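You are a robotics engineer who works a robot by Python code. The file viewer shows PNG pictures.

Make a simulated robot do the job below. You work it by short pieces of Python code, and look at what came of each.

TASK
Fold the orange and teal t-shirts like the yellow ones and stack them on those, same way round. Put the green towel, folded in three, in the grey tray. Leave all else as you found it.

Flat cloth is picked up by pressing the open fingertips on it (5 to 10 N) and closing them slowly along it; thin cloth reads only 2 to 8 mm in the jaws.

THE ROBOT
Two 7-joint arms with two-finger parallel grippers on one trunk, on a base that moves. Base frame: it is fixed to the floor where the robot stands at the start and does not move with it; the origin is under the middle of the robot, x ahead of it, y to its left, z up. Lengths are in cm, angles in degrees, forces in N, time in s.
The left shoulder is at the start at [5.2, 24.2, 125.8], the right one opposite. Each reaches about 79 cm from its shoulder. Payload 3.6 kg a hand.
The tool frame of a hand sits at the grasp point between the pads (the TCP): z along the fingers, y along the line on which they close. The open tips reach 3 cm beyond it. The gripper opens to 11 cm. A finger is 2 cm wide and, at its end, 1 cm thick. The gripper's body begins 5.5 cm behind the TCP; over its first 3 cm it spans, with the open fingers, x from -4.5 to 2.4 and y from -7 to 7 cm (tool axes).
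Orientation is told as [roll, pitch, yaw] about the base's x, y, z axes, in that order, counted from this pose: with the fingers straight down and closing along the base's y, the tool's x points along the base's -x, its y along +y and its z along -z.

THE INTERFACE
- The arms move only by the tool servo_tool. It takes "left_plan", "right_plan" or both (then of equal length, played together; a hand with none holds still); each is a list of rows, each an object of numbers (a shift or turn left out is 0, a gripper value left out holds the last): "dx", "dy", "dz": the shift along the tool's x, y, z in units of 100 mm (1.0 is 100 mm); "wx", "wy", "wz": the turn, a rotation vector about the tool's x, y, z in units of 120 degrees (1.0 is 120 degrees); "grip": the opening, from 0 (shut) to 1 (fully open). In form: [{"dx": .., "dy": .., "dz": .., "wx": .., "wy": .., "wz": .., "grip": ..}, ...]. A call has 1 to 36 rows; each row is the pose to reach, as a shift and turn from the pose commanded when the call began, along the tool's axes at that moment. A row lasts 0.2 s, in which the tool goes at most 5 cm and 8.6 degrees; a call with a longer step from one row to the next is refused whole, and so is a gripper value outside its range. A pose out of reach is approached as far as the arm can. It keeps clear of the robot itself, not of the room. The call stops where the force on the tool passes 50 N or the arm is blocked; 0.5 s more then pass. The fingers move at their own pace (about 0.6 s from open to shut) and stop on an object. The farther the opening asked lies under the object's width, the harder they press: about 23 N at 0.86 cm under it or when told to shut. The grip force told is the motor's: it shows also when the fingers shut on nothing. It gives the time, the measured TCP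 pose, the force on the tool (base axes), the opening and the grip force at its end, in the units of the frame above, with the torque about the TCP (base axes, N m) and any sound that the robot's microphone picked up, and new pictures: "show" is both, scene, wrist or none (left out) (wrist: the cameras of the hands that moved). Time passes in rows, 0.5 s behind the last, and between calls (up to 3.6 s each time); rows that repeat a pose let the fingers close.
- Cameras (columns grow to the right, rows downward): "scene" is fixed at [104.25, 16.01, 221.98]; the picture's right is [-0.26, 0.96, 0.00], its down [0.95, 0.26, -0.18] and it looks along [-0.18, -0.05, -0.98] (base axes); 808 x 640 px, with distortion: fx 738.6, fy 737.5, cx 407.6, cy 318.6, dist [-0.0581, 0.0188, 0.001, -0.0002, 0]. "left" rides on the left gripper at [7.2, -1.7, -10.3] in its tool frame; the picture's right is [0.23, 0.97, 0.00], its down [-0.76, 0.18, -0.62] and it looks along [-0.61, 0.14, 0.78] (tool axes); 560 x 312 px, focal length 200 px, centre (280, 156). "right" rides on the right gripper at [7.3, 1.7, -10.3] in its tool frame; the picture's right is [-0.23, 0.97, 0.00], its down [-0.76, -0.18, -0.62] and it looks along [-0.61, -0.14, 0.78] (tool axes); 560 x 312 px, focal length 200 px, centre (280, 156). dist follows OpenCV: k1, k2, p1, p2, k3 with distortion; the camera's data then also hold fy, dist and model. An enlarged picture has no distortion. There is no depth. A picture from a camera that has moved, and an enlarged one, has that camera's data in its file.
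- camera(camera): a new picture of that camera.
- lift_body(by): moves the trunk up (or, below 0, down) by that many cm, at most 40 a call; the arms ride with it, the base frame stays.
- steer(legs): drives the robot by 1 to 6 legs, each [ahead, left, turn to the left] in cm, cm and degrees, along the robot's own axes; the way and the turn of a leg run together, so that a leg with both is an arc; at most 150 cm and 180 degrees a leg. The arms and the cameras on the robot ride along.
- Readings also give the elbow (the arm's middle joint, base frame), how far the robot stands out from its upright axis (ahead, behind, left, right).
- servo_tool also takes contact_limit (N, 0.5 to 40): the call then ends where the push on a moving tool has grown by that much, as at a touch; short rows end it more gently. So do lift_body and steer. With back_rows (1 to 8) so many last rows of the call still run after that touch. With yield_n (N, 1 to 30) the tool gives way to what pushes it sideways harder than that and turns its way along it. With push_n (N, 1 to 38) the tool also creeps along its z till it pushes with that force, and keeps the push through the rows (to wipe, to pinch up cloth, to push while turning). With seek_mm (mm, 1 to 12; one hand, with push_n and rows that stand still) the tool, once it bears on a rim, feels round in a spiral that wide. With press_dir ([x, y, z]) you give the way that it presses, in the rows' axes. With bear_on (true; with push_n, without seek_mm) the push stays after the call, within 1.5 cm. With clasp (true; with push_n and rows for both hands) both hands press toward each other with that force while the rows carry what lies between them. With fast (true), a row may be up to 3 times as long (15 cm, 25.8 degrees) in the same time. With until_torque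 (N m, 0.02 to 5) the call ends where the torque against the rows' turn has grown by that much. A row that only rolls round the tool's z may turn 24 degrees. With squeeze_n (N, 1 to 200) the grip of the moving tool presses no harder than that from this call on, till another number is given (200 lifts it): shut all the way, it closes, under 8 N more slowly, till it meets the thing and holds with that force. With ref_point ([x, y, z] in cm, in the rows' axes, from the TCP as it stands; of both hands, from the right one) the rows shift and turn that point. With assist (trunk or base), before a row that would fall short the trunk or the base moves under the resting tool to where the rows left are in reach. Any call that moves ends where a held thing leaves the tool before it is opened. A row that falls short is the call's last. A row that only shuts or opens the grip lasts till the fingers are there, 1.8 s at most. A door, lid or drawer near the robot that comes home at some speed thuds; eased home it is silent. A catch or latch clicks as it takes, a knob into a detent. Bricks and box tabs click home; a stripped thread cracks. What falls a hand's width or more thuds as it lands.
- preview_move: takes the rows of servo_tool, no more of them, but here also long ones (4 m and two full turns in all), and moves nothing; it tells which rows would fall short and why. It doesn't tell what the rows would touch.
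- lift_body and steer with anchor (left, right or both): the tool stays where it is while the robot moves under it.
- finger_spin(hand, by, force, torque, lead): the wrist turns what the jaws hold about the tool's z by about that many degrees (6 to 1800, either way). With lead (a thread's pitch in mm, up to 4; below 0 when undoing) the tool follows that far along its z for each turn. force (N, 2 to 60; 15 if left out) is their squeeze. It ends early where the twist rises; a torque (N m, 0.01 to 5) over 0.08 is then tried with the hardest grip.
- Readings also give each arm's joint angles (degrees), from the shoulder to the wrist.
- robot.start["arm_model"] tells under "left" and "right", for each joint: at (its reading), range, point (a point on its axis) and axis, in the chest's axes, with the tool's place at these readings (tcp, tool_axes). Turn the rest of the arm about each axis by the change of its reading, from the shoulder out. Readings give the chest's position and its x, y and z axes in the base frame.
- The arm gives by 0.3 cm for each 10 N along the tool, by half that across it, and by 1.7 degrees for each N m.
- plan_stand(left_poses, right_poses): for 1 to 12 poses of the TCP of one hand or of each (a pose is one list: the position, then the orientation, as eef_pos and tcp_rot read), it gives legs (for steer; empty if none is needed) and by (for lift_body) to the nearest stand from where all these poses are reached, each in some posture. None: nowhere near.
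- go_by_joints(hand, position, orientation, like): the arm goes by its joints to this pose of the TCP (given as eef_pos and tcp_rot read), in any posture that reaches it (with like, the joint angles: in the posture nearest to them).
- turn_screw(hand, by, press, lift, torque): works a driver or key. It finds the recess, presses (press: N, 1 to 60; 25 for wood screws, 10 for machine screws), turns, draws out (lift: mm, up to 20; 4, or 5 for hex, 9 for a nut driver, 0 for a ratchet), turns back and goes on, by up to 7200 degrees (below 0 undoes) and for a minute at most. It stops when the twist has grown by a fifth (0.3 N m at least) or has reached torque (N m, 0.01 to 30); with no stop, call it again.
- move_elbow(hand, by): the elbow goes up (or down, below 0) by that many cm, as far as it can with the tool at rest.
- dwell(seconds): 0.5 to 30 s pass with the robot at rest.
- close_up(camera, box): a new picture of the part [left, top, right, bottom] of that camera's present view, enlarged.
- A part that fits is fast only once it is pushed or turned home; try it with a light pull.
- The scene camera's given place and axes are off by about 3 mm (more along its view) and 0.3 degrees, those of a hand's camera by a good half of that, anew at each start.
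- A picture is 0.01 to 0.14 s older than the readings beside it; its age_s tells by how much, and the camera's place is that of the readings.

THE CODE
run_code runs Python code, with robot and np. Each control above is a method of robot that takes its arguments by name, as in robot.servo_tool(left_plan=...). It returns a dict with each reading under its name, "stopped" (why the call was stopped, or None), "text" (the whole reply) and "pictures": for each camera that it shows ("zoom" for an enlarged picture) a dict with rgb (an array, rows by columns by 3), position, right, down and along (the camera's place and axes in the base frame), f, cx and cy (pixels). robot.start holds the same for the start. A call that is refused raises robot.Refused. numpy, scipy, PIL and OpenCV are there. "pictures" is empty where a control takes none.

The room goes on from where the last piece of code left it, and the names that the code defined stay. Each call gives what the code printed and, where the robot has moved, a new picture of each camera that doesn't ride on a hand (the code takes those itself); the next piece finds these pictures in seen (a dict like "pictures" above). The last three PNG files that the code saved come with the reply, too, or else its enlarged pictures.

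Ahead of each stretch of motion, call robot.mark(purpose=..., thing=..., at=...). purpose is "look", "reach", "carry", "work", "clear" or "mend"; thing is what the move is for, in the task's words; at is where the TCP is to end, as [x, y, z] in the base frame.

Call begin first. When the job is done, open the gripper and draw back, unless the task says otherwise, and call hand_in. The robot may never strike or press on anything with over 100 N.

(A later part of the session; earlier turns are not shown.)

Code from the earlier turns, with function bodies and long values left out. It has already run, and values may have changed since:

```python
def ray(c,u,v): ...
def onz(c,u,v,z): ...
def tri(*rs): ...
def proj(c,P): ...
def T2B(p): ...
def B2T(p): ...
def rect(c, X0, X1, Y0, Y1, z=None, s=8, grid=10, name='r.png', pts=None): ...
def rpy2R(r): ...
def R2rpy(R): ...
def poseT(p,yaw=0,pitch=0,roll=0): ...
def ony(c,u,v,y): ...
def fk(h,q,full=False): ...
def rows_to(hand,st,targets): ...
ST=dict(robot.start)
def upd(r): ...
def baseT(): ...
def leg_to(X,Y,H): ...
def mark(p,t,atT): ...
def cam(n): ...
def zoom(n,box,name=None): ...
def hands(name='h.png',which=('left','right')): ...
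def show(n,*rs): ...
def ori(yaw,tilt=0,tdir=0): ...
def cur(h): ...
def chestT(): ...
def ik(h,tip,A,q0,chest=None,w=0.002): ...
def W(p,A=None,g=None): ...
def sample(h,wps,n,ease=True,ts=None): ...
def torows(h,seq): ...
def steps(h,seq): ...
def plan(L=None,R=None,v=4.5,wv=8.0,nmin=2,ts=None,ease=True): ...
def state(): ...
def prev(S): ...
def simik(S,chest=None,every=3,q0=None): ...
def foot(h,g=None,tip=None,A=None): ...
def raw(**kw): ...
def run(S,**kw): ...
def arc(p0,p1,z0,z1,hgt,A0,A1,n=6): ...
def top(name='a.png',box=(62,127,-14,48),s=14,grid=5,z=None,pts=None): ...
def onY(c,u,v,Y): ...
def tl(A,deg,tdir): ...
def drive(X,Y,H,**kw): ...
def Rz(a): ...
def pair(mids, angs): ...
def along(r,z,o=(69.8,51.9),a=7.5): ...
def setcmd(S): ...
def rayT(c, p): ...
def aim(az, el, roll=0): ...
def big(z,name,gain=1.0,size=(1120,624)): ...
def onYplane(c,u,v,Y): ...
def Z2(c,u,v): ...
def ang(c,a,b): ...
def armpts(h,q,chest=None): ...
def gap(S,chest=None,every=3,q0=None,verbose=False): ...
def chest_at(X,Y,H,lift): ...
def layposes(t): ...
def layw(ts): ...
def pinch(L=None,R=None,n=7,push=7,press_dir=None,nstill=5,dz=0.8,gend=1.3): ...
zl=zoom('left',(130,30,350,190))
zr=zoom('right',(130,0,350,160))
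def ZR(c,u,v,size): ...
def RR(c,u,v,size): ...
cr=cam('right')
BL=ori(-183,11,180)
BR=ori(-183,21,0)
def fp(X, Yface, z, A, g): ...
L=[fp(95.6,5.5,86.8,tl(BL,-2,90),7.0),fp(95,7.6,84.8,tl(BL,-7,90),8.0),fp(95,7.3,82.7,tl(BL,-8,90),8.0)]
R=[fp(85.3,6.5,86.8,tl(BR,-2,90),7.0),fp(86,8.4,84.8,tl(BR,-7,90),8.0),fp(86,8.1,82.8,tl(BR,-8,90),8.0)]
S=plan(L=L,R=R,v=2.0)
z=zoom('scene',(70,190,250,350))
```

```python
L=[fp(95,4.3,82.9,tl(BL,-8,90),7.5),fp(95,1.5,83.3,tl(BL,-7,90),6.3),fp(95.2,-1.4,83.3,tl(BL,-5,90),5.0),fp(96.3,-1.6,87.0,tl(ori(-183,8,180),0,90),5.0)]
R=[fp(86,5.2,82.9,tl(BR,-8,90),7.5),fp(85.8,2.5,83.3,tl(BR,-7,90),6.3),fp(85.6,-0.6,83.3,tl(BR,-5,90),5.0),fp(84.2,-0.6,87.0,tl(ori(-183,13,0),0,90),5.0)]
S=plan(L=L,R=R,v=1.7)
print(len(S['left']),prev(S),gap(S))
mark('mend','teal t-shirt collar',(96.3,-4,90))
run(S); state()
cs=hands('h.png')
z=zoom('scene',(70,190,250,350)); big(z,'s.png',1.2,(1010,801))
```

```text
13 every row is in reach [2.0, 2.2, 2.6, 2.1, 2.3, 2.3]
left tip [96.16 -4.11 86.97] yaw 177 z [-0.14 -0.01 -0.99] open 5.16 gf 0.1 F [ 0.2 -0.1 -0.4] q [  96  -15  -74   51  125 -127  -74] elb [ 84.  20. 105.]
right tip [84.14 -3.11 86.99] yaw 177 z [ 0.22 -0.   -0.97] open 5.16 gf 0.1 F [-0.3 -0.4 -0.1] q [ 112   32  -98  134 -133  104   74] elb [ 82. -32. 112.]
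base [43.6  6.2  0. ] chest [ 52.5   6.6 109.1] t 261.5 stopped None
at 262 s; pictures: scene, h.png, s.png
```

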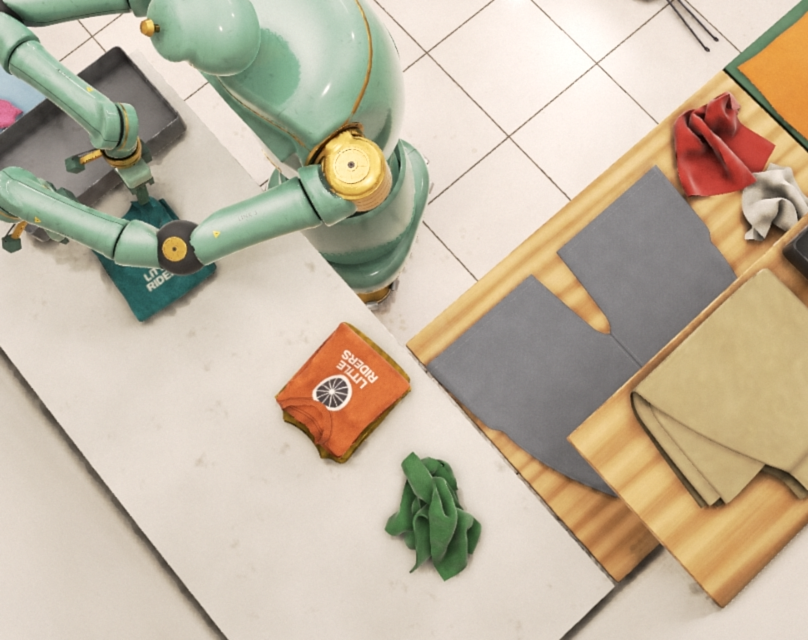

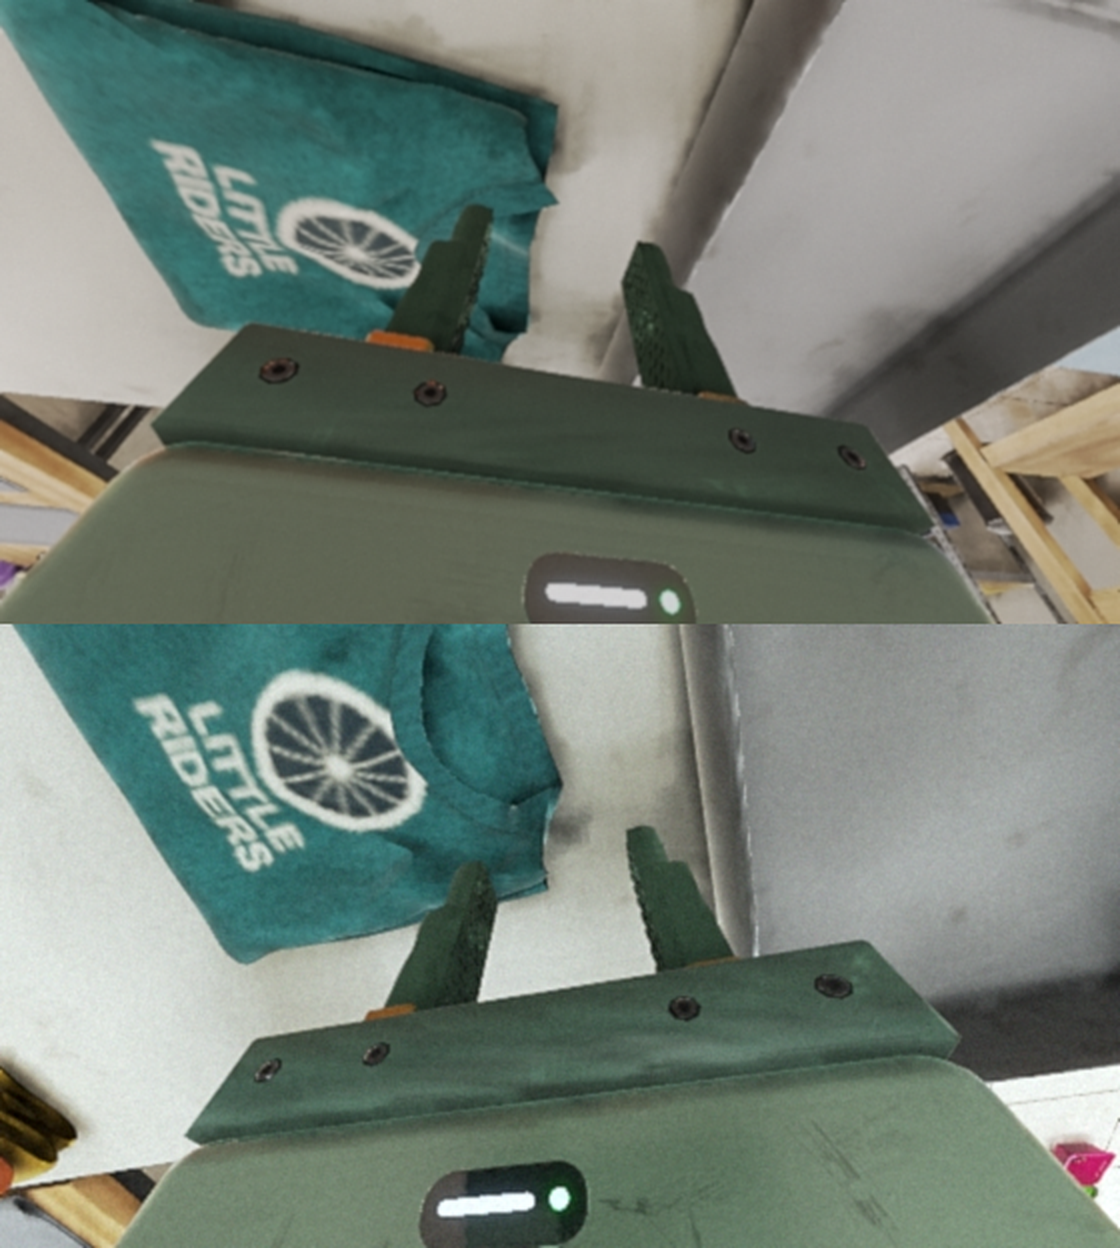

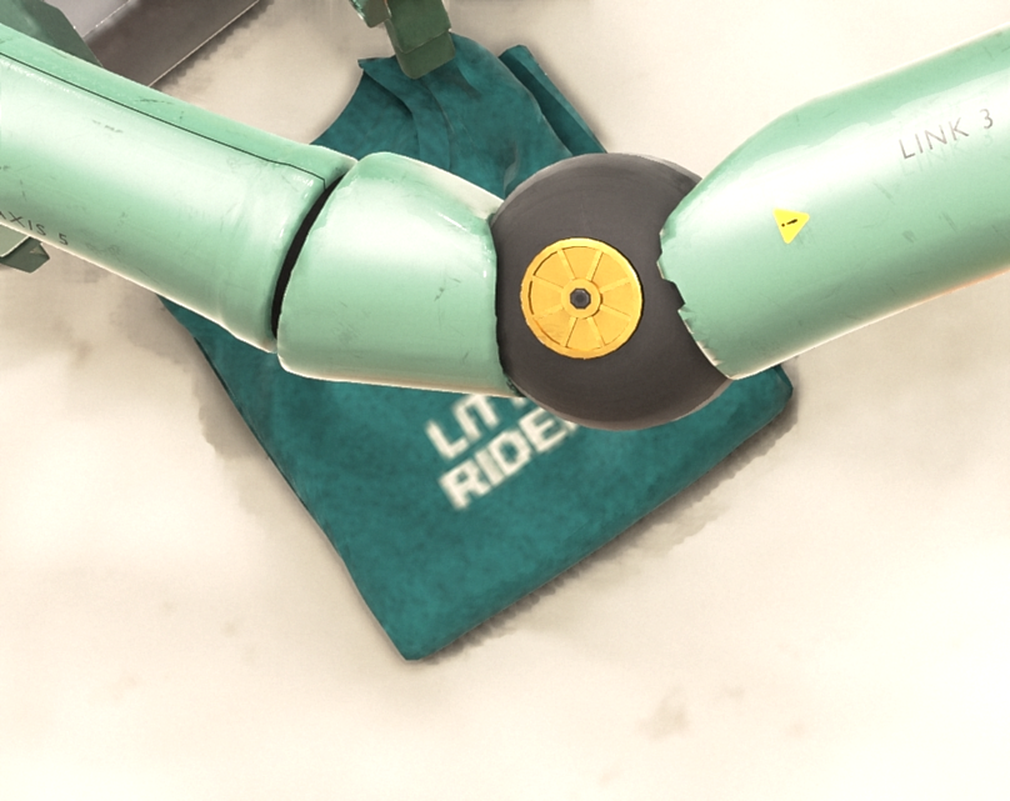

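```python
a=rect(cs[0],78,104,-8,22,z=81.0,s=30,grid=2,name='a.png')
b=rect(cs[1],76,100,-8,22,z=81.0,s=30,grid=2,name='b.png')
zr=zoom('right',(190,0,330,160)); big(zr,'r.png',1.5,(1120,624))
```

```text
at 262 s; pictures: a.png, b.png, r.png
```

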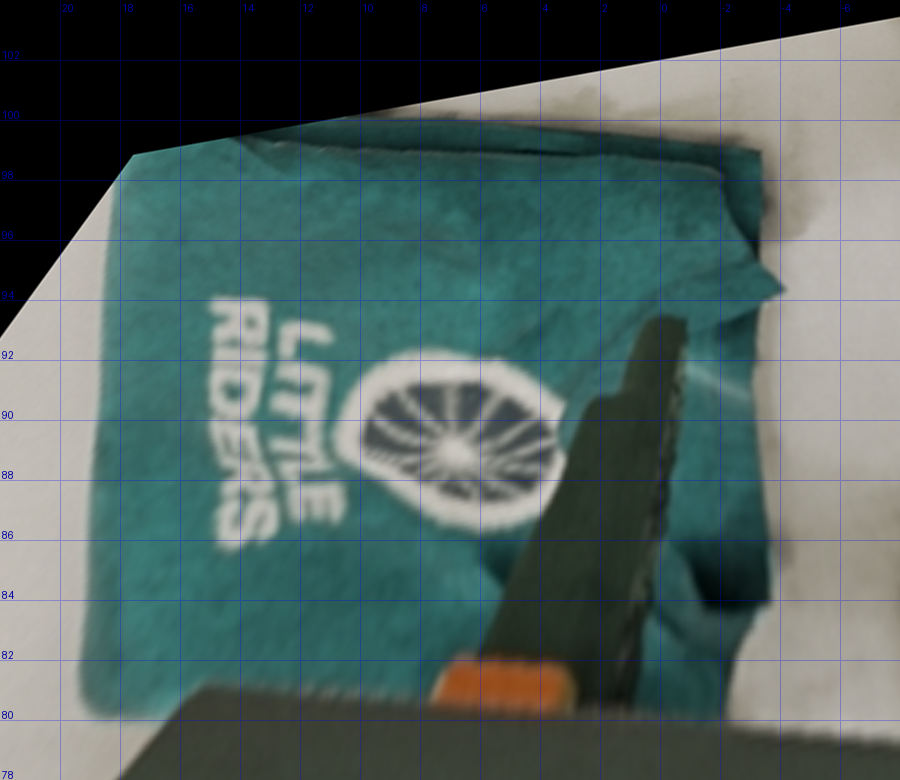

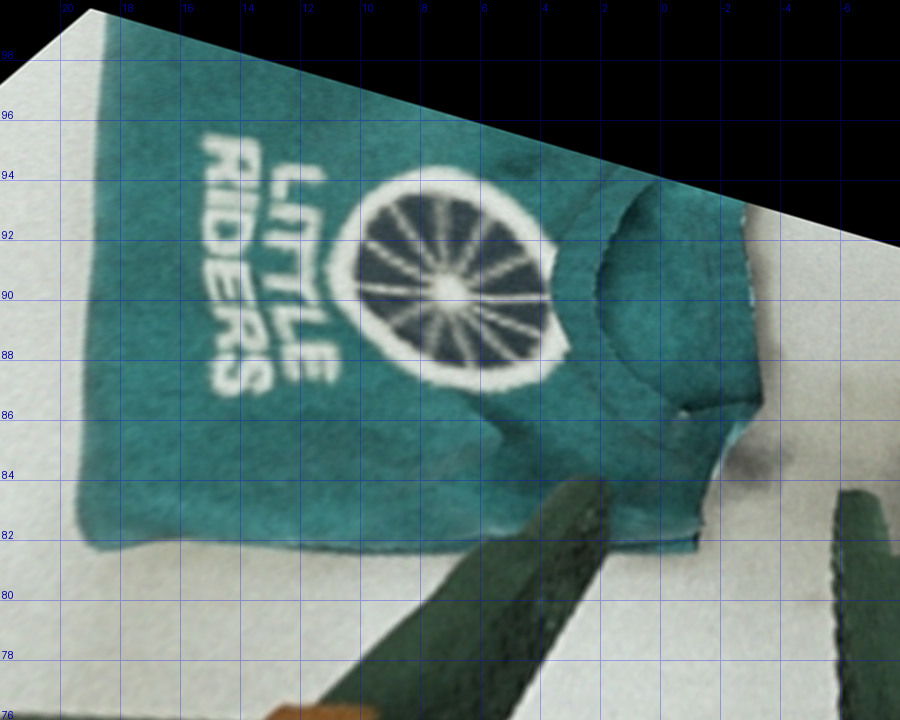

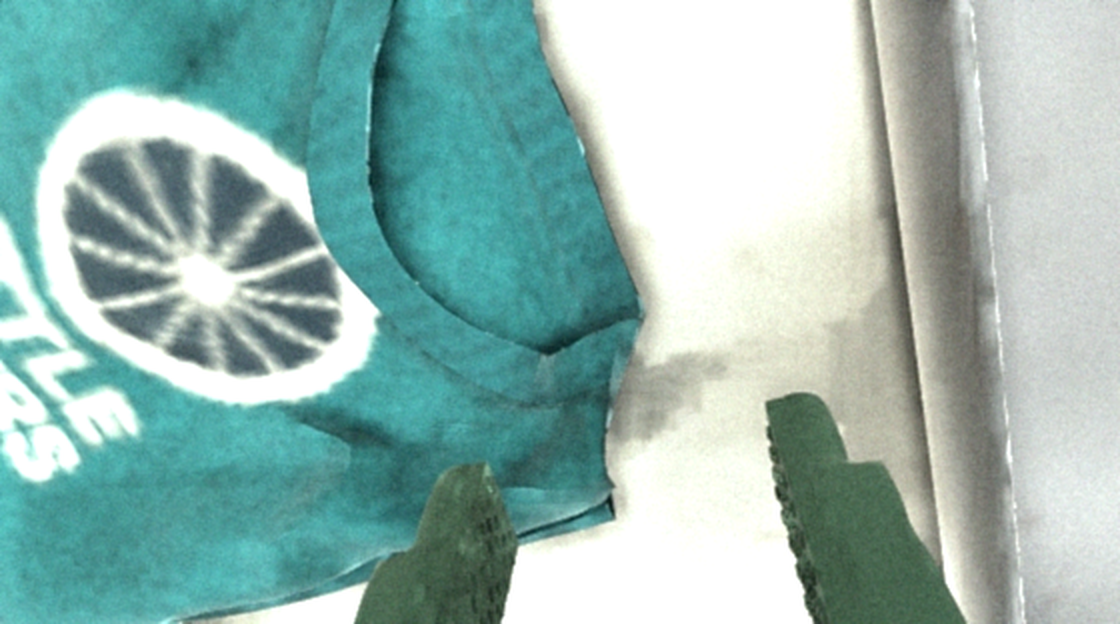

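```python
AL=tl(ori(-183,6,180),3.5,90);AR=tl(ori(-183,9,0),3.5,90)
S=plan(L=[W((96.7,-1.6,84.5),AL,4.8),W((96.8,-1.4,81.8),AL,4.8)],R=[W((83.5,-0.3,84.5),AR,4.8),W((83.4,0.1,81.8),AR,4.8)],v=2.0)
print(len(S['left']),prev(S),gap(S))
mark('reach','teal t-shirt',(96.8,-1.4,84.8))
run(S); state()
cs=hands('h.png')
zc=top('a.png',box=(62,97,38,68),s=26,z=85.5,grid=2)
```

```text
5 every row is in reach [2.2, 2.0, 2.0]
left tip [96.78 -1.37 81.83] yaw 177 z [-0.1   0.06 -0.99] open 4.85 gf 0.0 F [-0.1  0.1 -0.1] q [  91  -12  -77   54  118 -125  -75] elb [ 84.  22. 102.]
right tip [83.29  0.16 81.81] yaw 177 z [ 0.16  0.06 -0.99] open 4.85 gf 0.1 F [-0.2 -0.4  0.3] q [ 103   28 -100  130 -138   98   78] elb [ 83. -30. 108.]
base [43.6  6.2  0. ] chest [ 52.5   6.6 109.1] t 263.0 stopped None
at 263 s; pictures: scene, h.png, a.png
```

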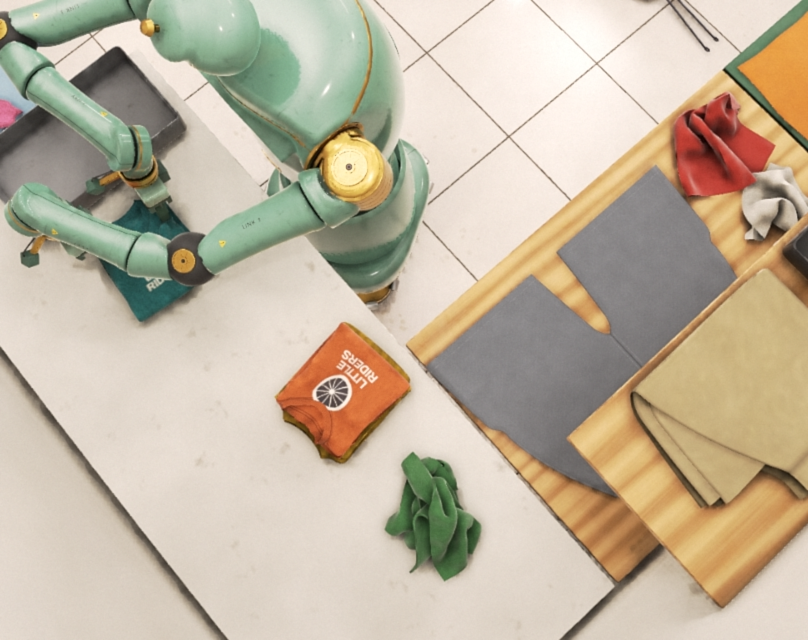

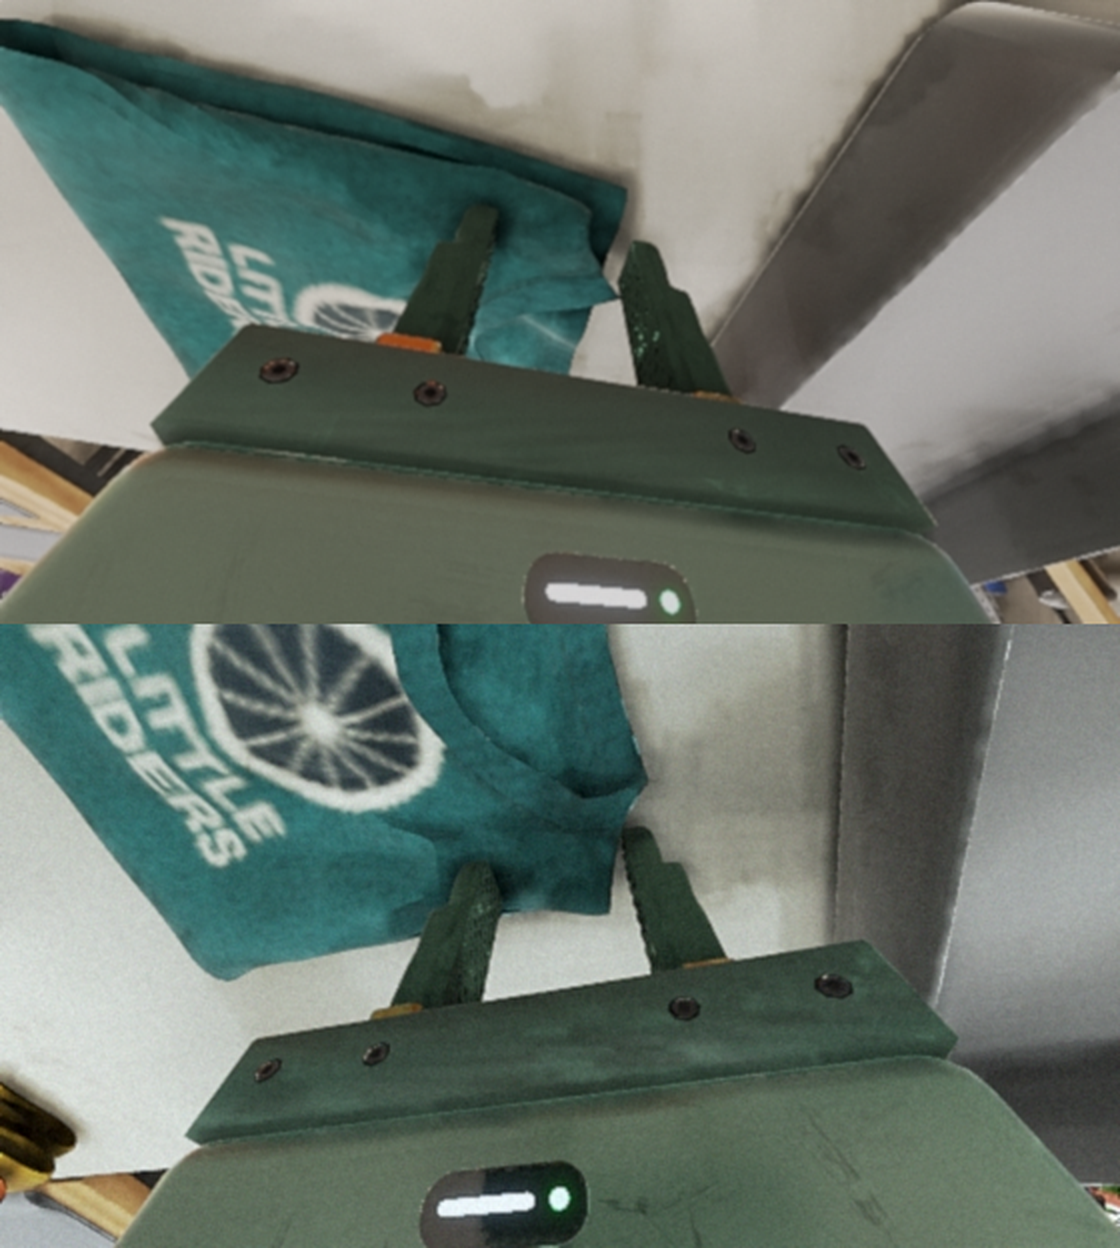

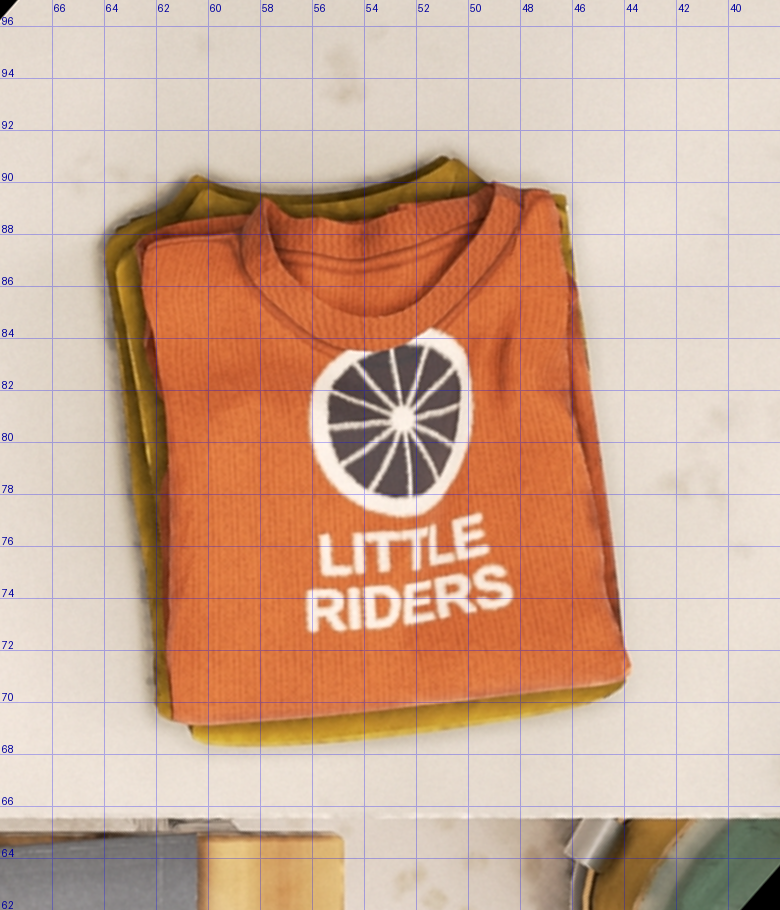

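```python
r=pinch(L=(0.1,2.1),R=(0.1,2.1),dz=0.8,nstill=6,push=8); state()
pl,Al=cur('left');pr,Ar=cur('right')
print(ST['left_opening'],ST['right_opening'])
if ST['left_opening']>0.15 and ST['right_opening']>0.15:
    mark('carry','teal t-shirt',(85,54,90))
    S=plan(L=[W(pl+[0,0.5,3.5],Al),W([pl[0]+0.1,pl[1]+3,89.5],Al)],R=[W(pr+[0,0.5,3.5],Ar),W([pr[0]+0.1,pr[1]+3,89.5],Ar)],v=2.2)
    run(S); state()
cs=hands('h.png')
z=zoom('scene',(70,190,250,350)); big(z,'s.png',1.2,(1010,801))
```

```text
left tip [96.78  0.68 80.54] yaw 177 z [-0.1   0.07 -0.99] open 0.84 gf 10.2 F [-0.2 -0.7  8.6] q [  89   -7  -78   59  117 -124  -75] elb [ 84.  24. 101.]
right tip [83.43  2.23 80.91] yaw 177 z [ 0.16  0.07 -0.98] open 0.72 gf 9.8 F [ 0.5 -2.1  7.4] q [ 101   24 -100  127 -139   98   79] elb [ 84. -28. 107.]
base [43.6  6.2  0. ] chest [ 52.4   6.5 109.1] t 266.4 stopped None
0.84 0.72
left tip [96.97  3.83 89.22] yaw 177 z [-0.1   0.06 -0.99] open 0.67 gf 6.6 F [ 0.1 -0.  -0.5] q [ 100   -1  -78   68  134 -133  -66] elb [ 85.  28. 107.]
right tip [83.64  5.34 89.18] yaw 177 z [ 0.16  0.07 -0.99] open 0.5 gf 22.7 F [-0.  -0.4  0.1] q [ 110   19  -91  124 -128  105   76] elb [ 85. -25. 112.]
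base [43.6  6.2  0. ] chest [ 52.5   6.6 109.1] t 268.0 stopped None
at 268 s; pictures: scene, h.png, s.png
```

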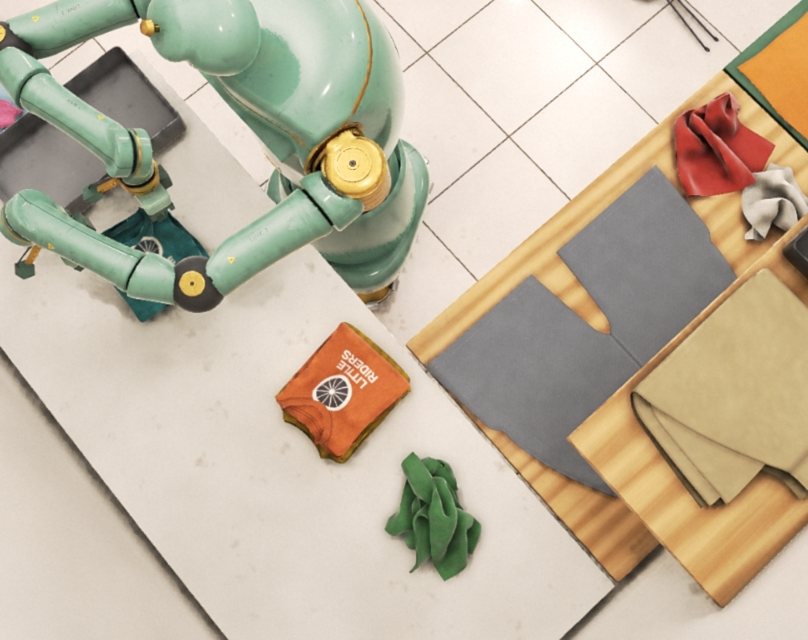

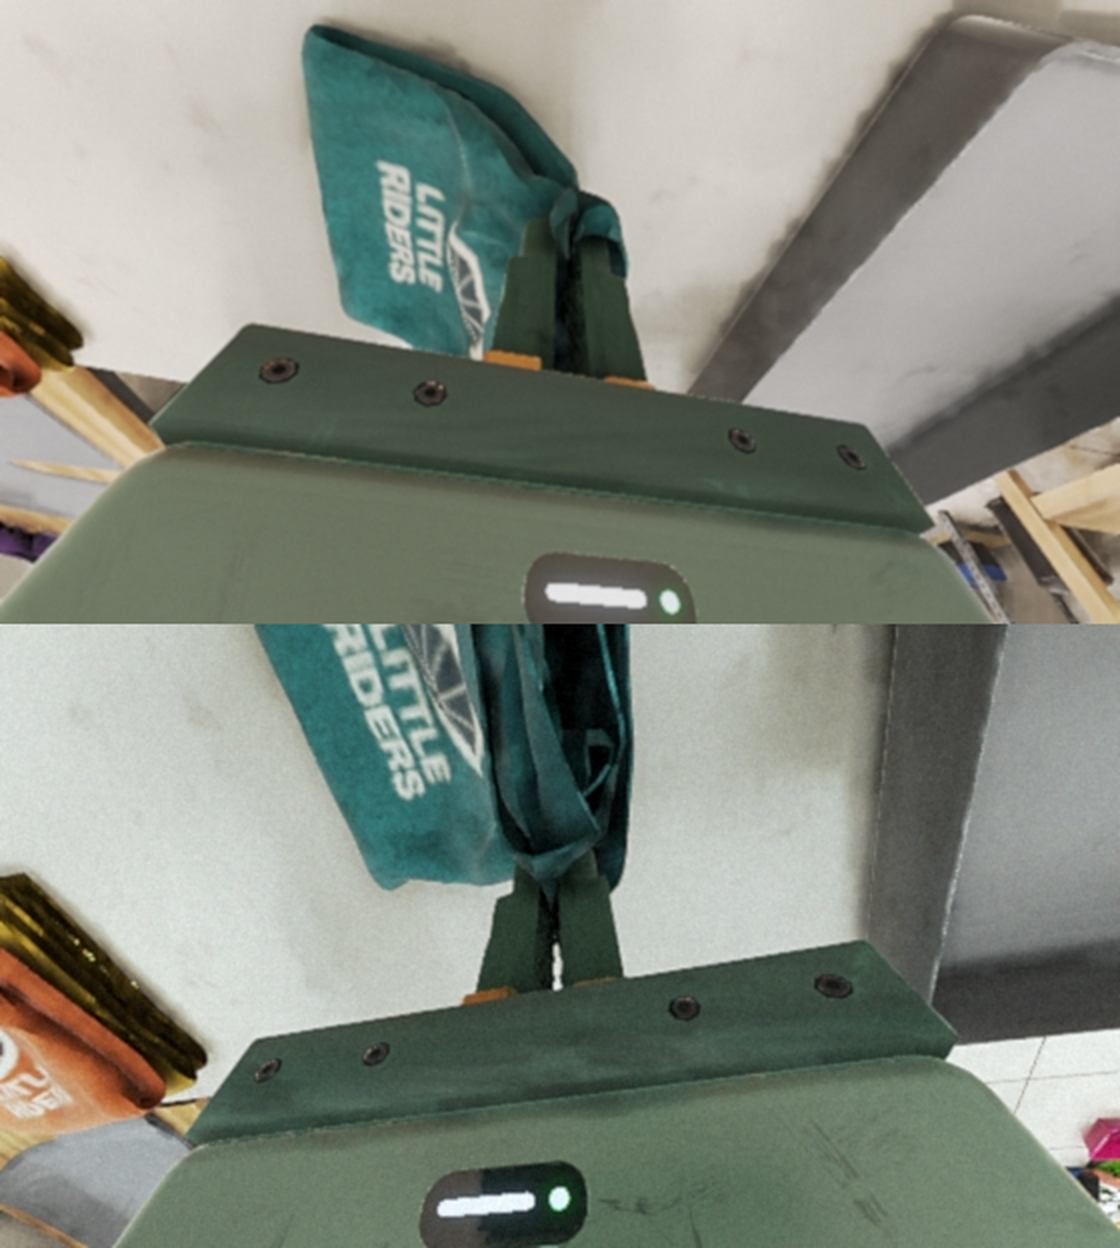

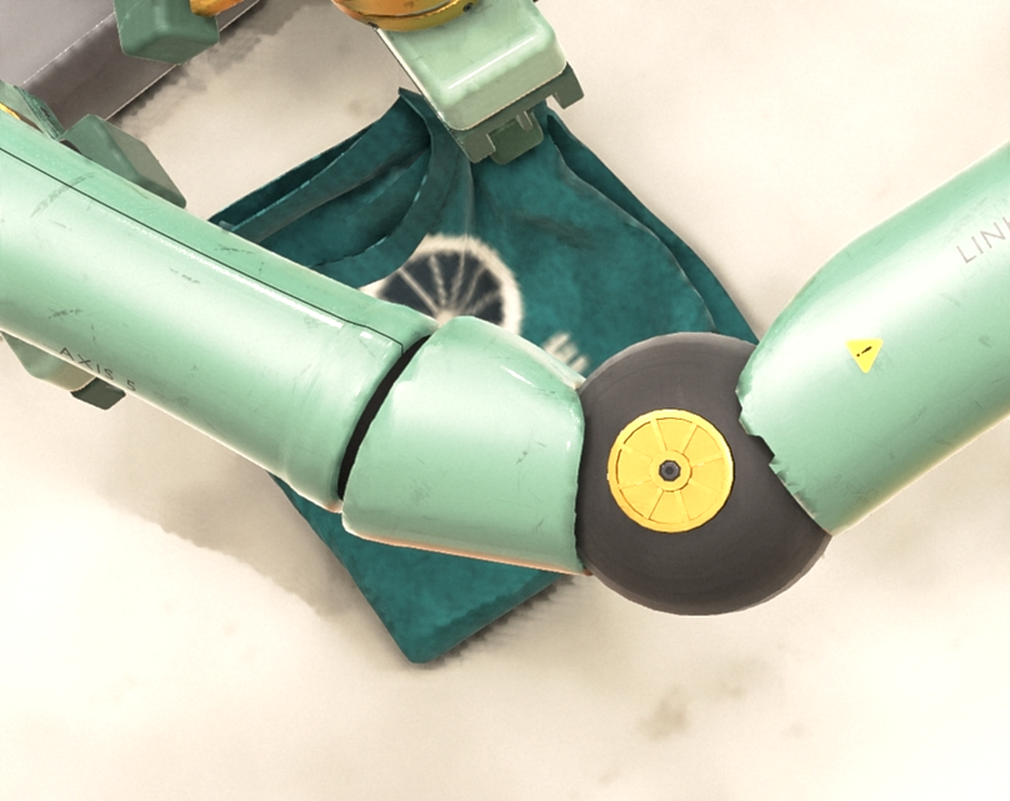

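```python
zl=zoom('left',(230,50,350,150)); big(zl,'l.png',1.7,(1120,624))
zr=zoom('right',(220,40,350,150)); big(zr,'r.png',1.9,(1120,624))
print(ST['left_grip_force'])
pl,Al=cur('left');pr,Ar=cur('right');m=(pl+pr)/2
def chk(M,a,ch,q):
    Q=Rz(a);out={}
    for h,p,A in(('left',pl,Al),('right',pr,Ar)):
        q[h],ep,ea,el=ik(h,np.array(M)+Q@(p-m),Q@A,q[h],ch); print(h[0],np.round(M,1),a,q[h].round(0),'%.1f %.1f'%(ep,ea),el.round(0))
    a_,ra=armpts('left',q['left'],ch);b_,rb=armpts('right',q['right'],ch)
    print('   gap',round(float((np.linalg.norm(a_[:,None]-b_[None],axis=2)-ra[:,None]-rb[None]).min()),1))
q={h:np.array(ST[h+'_joint angles'],float) for h in('left','right')}
ch=chest_at(43.6,6.2,0,-4)
for M,a in(([90.3,4.6,102.2],0),([88,14,105.5],35),([85.2,23.7,107.5],70.5)): chk(M,a,ch,q)
ch=chest_at(43,16,30,-4)
for r_,z_ in((0.5,107.5),(3.9,101),(10.2,96.3),(14.5,89.6),(15.5,87.5),(18,88)): chk(along(r_,z_),100.5,ch,q)
```

```text
6.6
l [ 90.3   4.6 102.2] 0 [  93.   -6.  -77.   52.  130. -132.  -78.] 0.0 0.0 [ 81.  25. 120.]
r [ 90.3   4.6 102.2] 0 [ 104.   18.  -93.  115. -125.  101.   69.] 0.0 0.0 [ 80. -25. 125.]
   gap 1.9
l [ 88.   14.  105.5] 35 [ 101.   24.  -85.   84.  142. -124.  -44.] 0.0 0.0 [ 80.  41. 124.]
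r [ 88.   14.  105.5] 35 [ 107.   11.  -90.  108. -116.   97.   36.] 0.0 0.0 [ 81. -21. 127.]
   gap 1.9
l [ 85.2  23.7 107.5] 70.5 [ 108.   52.  -90.  106.  145. -118.  -17.] 0.0 0.0 [ 71.  53. 126.]
r [ 85.2  23.7 107.5] 70.5 [ 109.   -0.  -89.   91. -107.   97.   -5.] 0.0 0.0 [ 81. -15. 128.]
   gap 1.9
l [ 70.3  52.  107.5] 100.5 [ 108.   52.  -90.  106.  145. -118.  -17.] 0.0 0.0 [ 44.  70. 126.]
r [ 70.3  52.  107.5] 100.5 [ 109.   -0.  -89.   91. -107.   97.   -5.] 0.0 0.0 [ 86.  16. 128.]
   gap 1.9
l [ 73.7  52.4 101. ] 100.5 [  98.   47.  -90.   99.  134. -111.  -24.] 0.0 0.0 [ 46.  70. 122.]
r [ 73.7  52.4 101. ] 100.5 [ 102.    2.  -94.   89. -111.   91.   -8.] 0.0 0.0 [ 87.  16. 124.]
   gap 1.9
l [79.9 53.2 96.3] 100.5 [  92.   36.  -89.   81.  127. -107.  -33.] 0.0 0.0 [ 52.  67. 120.]
r [79.9 53.2 96.3] 100.5 [  97.    3.  -98.   78. -111.   87.  -18.] 0.0 0.0 [ 87.  15. 122.]
   gap 1.9
l [84.2 53.8 89.6] 100.5 [  85.   25.  -88.   63.  120. -101.  -44.] 0.0 0.0 [ 56.  64. 116.]
r [84.2 53.8 89.6] 100.5 [  90.    1. -100.   65. -111.   82.  -27.] 0.0 0.0 [ 86.  16. 117.]
   gap 1.9
l [85.2 53.9 87.5] 100.5 [ 83.  22. -88.  56. 118. -99. -48.] 0.0 0.0 [ 57.  63. 115.]
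r [85.2 53.9 87.5] 100.5 [  88.    0. -101.   61. -111.   80.  -30.] 0.0 0.0 [ 86.  16. 116.]
   gap 1.9
l [87.6 54.2 88. ] 100.5 [  84.   15.  -87.   44.  119. -100.  -54.] 0.0 0.0 [ 60.  60. 115.]
r [87.6 54.2 88. ] 100.5 [  88.   -1. -100.   54. -109.   82.  -36.] 0.0 0.0 [ 85.  17. 116.]
   gap 1.9
at 268 s; pictures: l.png, r.png
```

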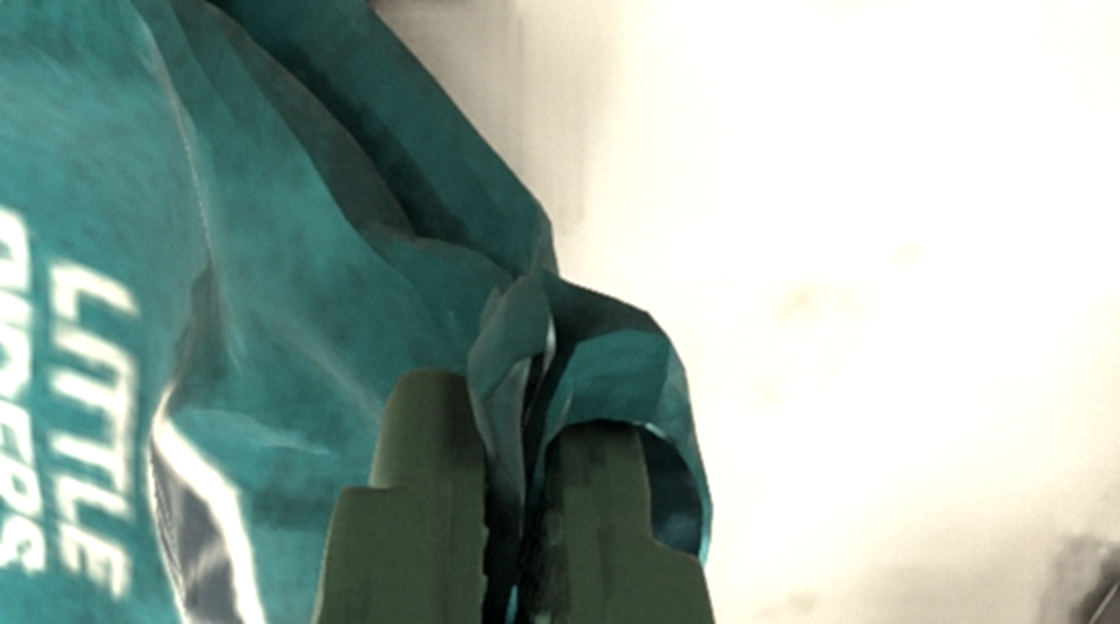

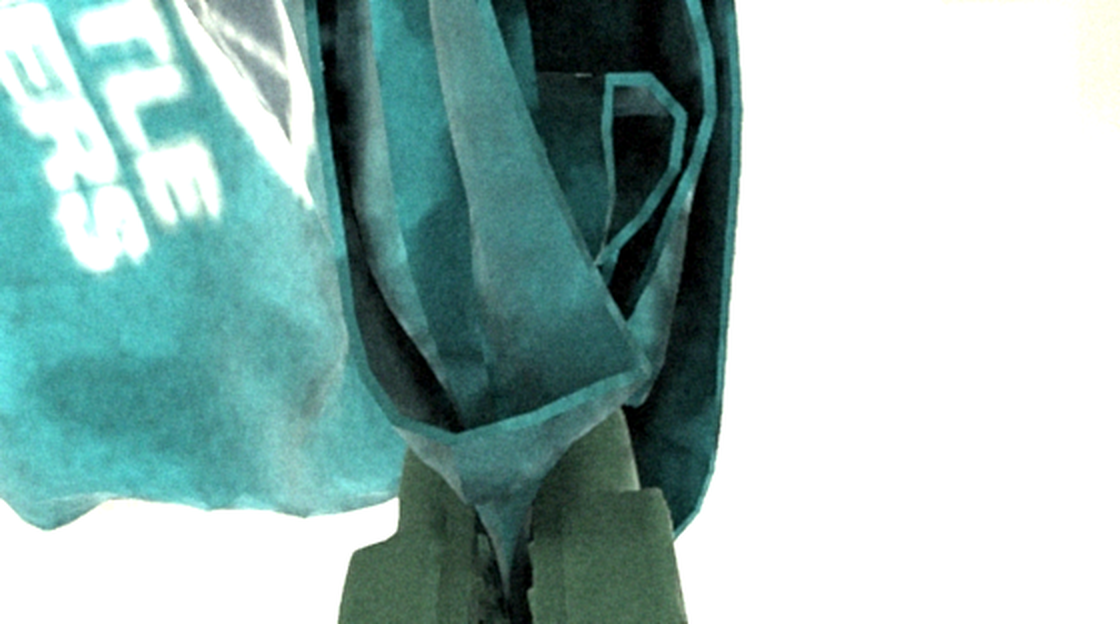

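```python
mark('carry','teal t-shirt',(85,54,90))
r=upd(robot.lift_body(by=13)); print(r['stopped']); state()
if not r['stopped']:
    S=plan(**pair([[88,14,105.5],[85.2,23.7,107.5]],[35,70.5]),v=3.0,wv=6.0)
    print(len(S['left']),prev(S))
    cs=hands('h.png')
```

```text
None
left tip [ 97.06   3.74 102.13] yaw 177 z [-0.11  0.06 -0.99] open 0.67 gf 6.3 F [ 0.2  0.  -0.5] q [  92   -8  -74   48  128 -134  -78] elb [ 80.  24. 120.]
right tip [ 83.73   5.29 102.04] yaw 177 z [ 0.16  0.07 -0.99] open 0.5 gf 22.9 F [ 0.1 -0.4 -0.2] q [ 104   19  -93  115 -125  100   69] elb [ 80. -25. 125.]
base [43.6  6.2  0. ] chest [ 48.    6.6 122.1] t 270.2 stopped None
15 every row is in reach
at 271 s; pictures: scene, h.png
```

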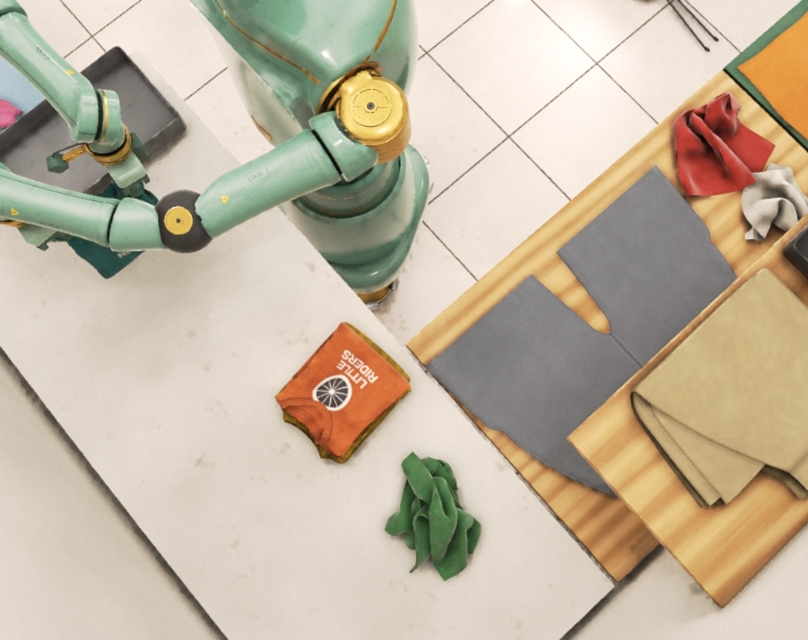

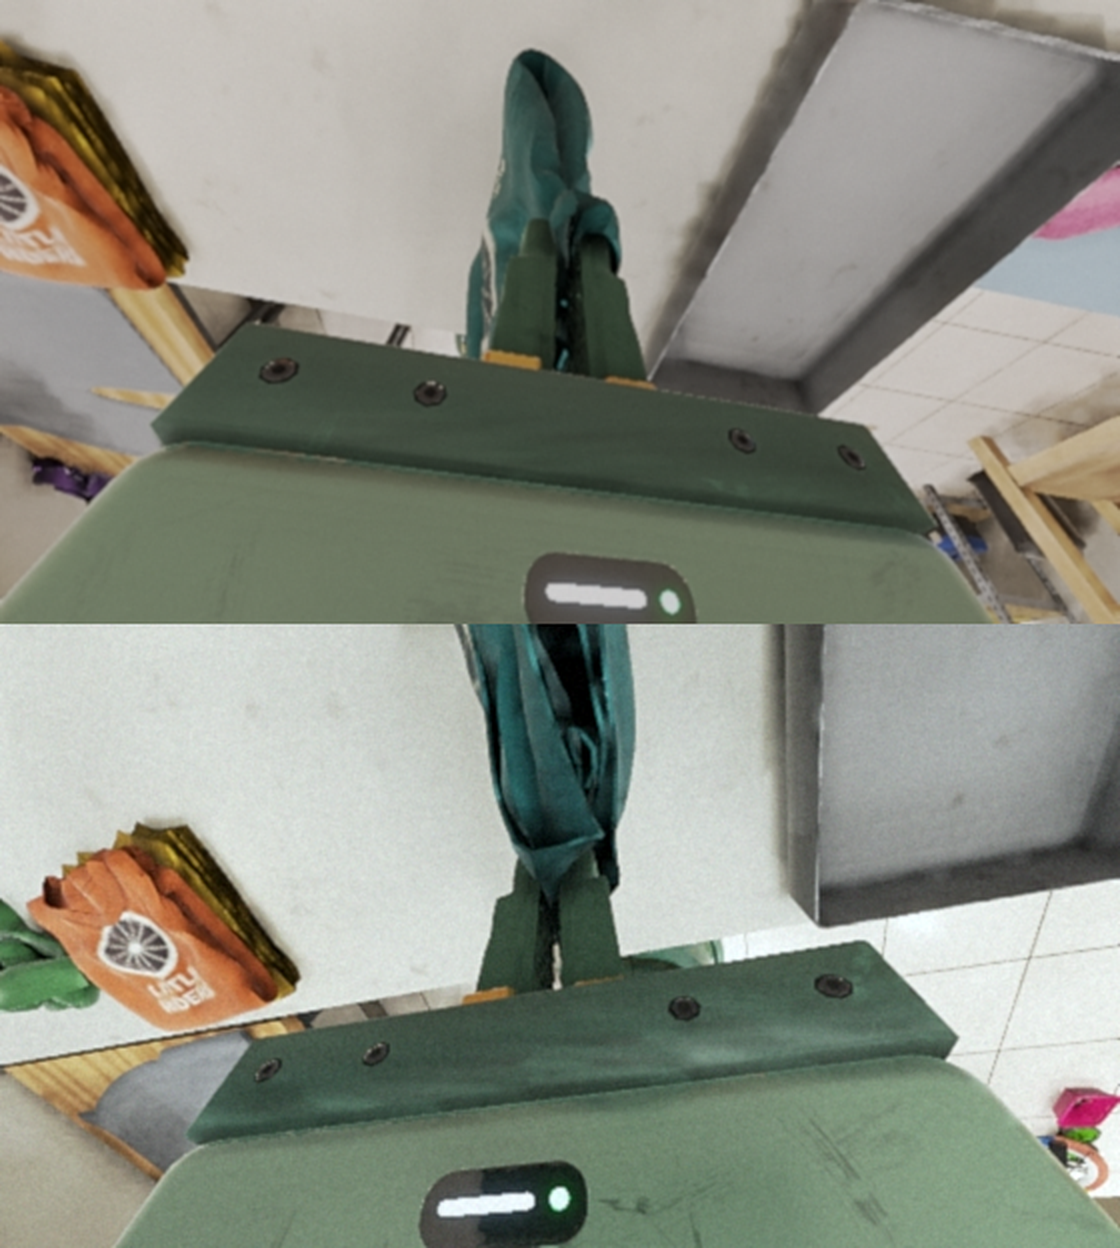

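```python
r=run(S)
if not r['stopped']:
    drive(43,16,30)
state()
cs=hands('h.png')
z=zoom('scene',(250,290,450,480)); big(z,'s.png',1.2,(1010,801))
```

```text
drive -> [43.  16.6 30.5] None []
left tip [ 69.47  59.13 107.61] yaw -82 z [-0.04 -0.12 -0.99] open 0.67 gf 6.6 F [ 0.4 -0.2 -0.6] q [ 105   51  -87  106  145 -120  -16] elb [ 43.  71. 125.]
right tip [ 70.49  45.74 107.54] yaw -82 z [-0.09  0.14 -0.99] open 0.48 gf 23.6 F [ 0.1 -0.3  0.4] q [ 110    0  -91   92 -105   95   -4] elb [ 85.  17. 129.]
base [43.  16.6 30.5] chest [ 46.6  18.8 122.1] t 277.5 stopped None
at 278 s; pictures: scene, h.png, s.png
```

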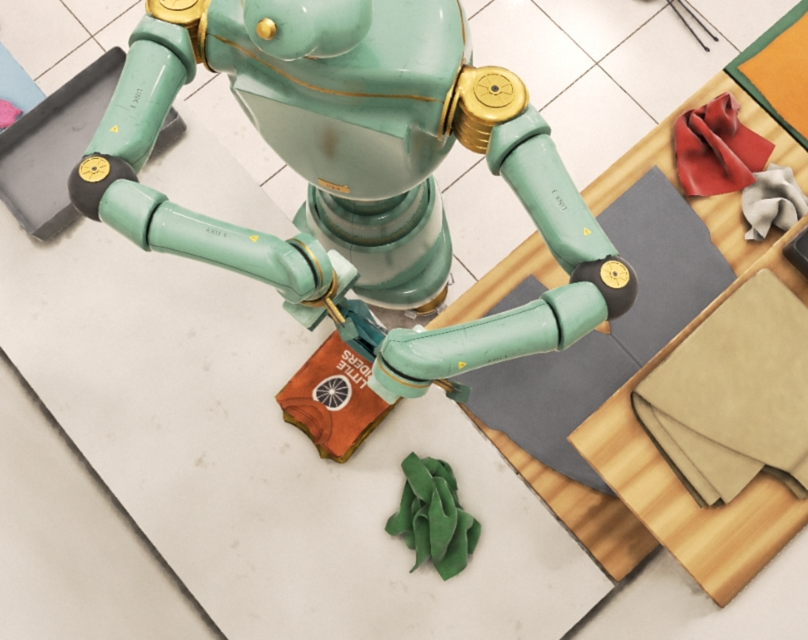

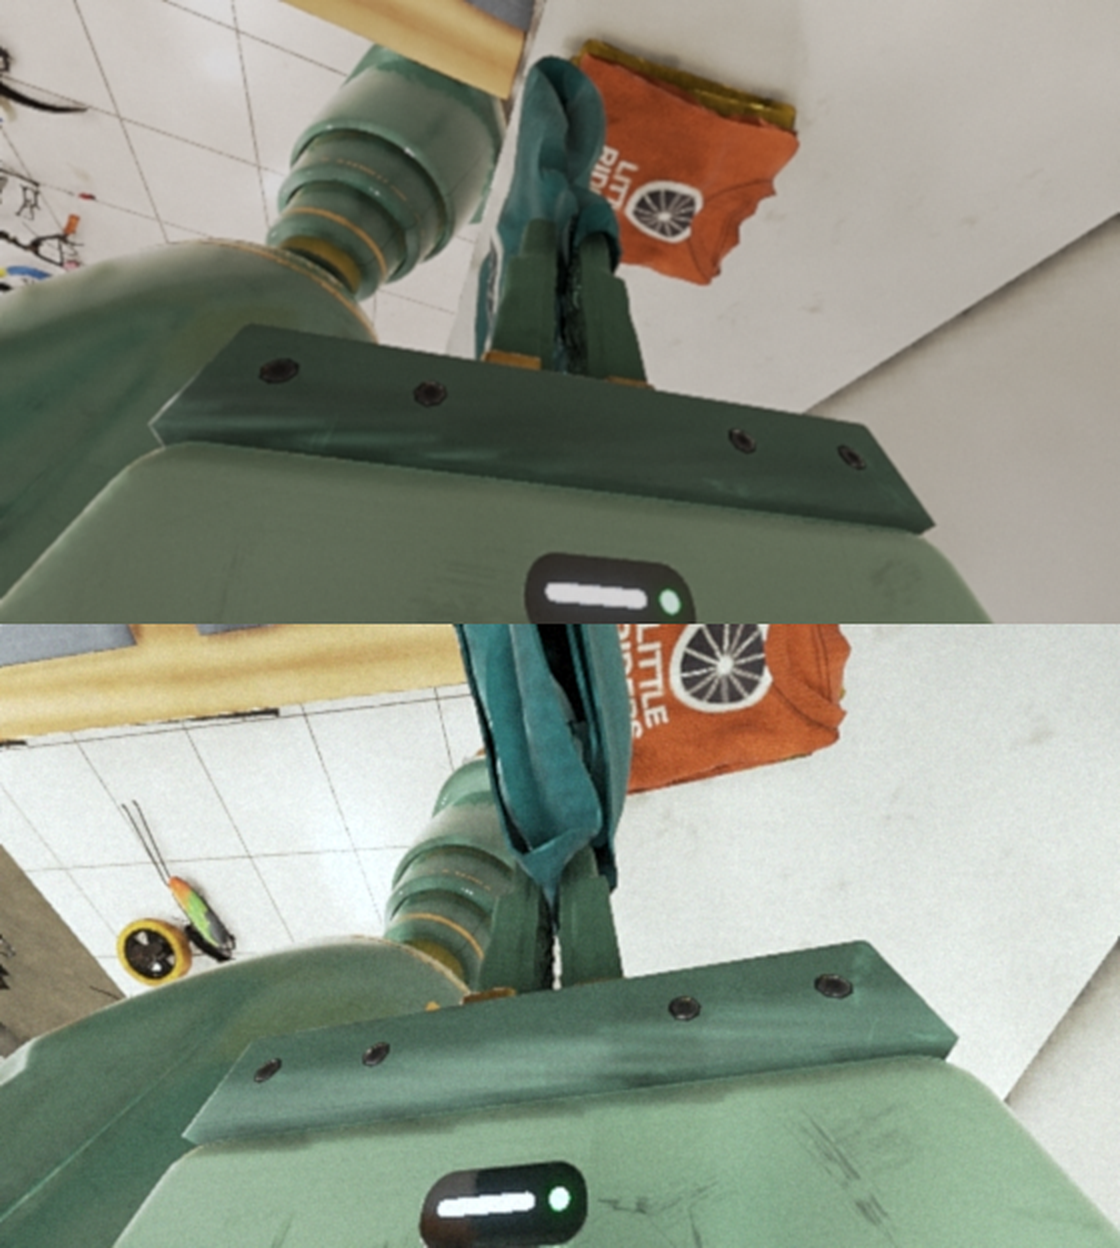

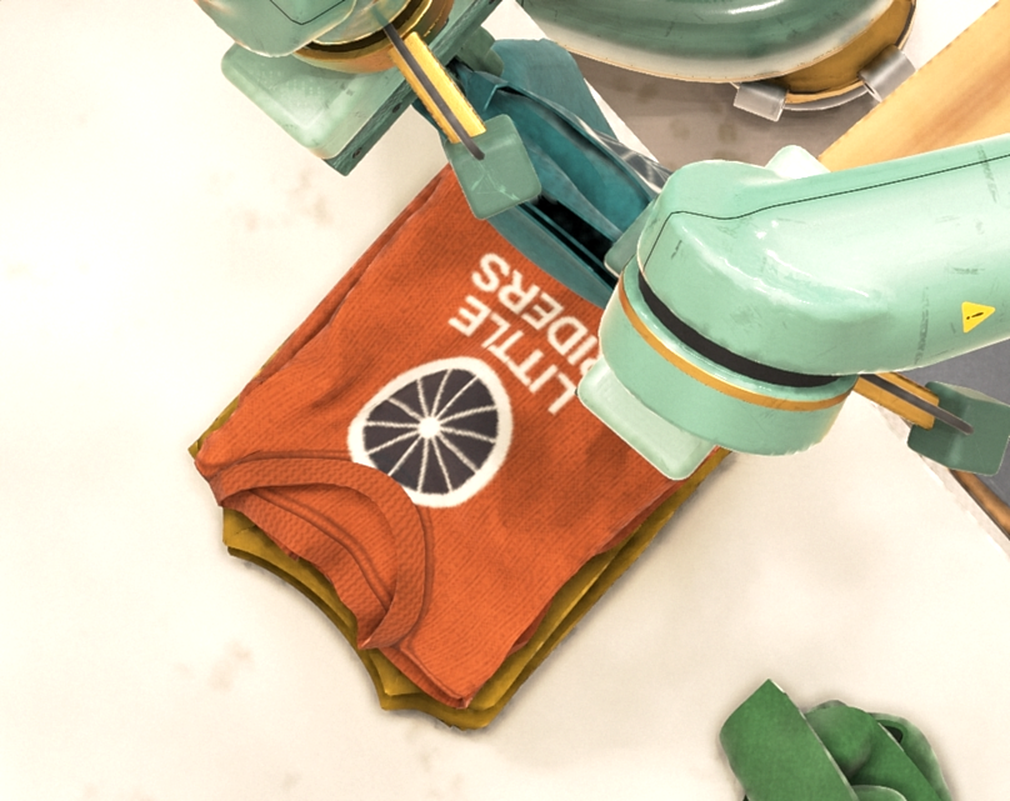

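```python
zl=zoom('left',(240,10,420,150)); big(zl,'l.png',1.3,(1120,624))
zr=zoom('right',(280,0,460,100)); big(zr,'r.png',1.2,(1120,624))
SZ=(1010,801)
p,e=tri(Z2(cs[0],664,216),Z2(cs[1],725,664-624),RR(z,428,427,SZ)); print('hub',B2T(p).round(1),np.round(e,2))
```

```text
hub [80.6 52.5 86.8] [0.2 0.2 0.3]
at 278 s; pictures: l.png, r.png
```

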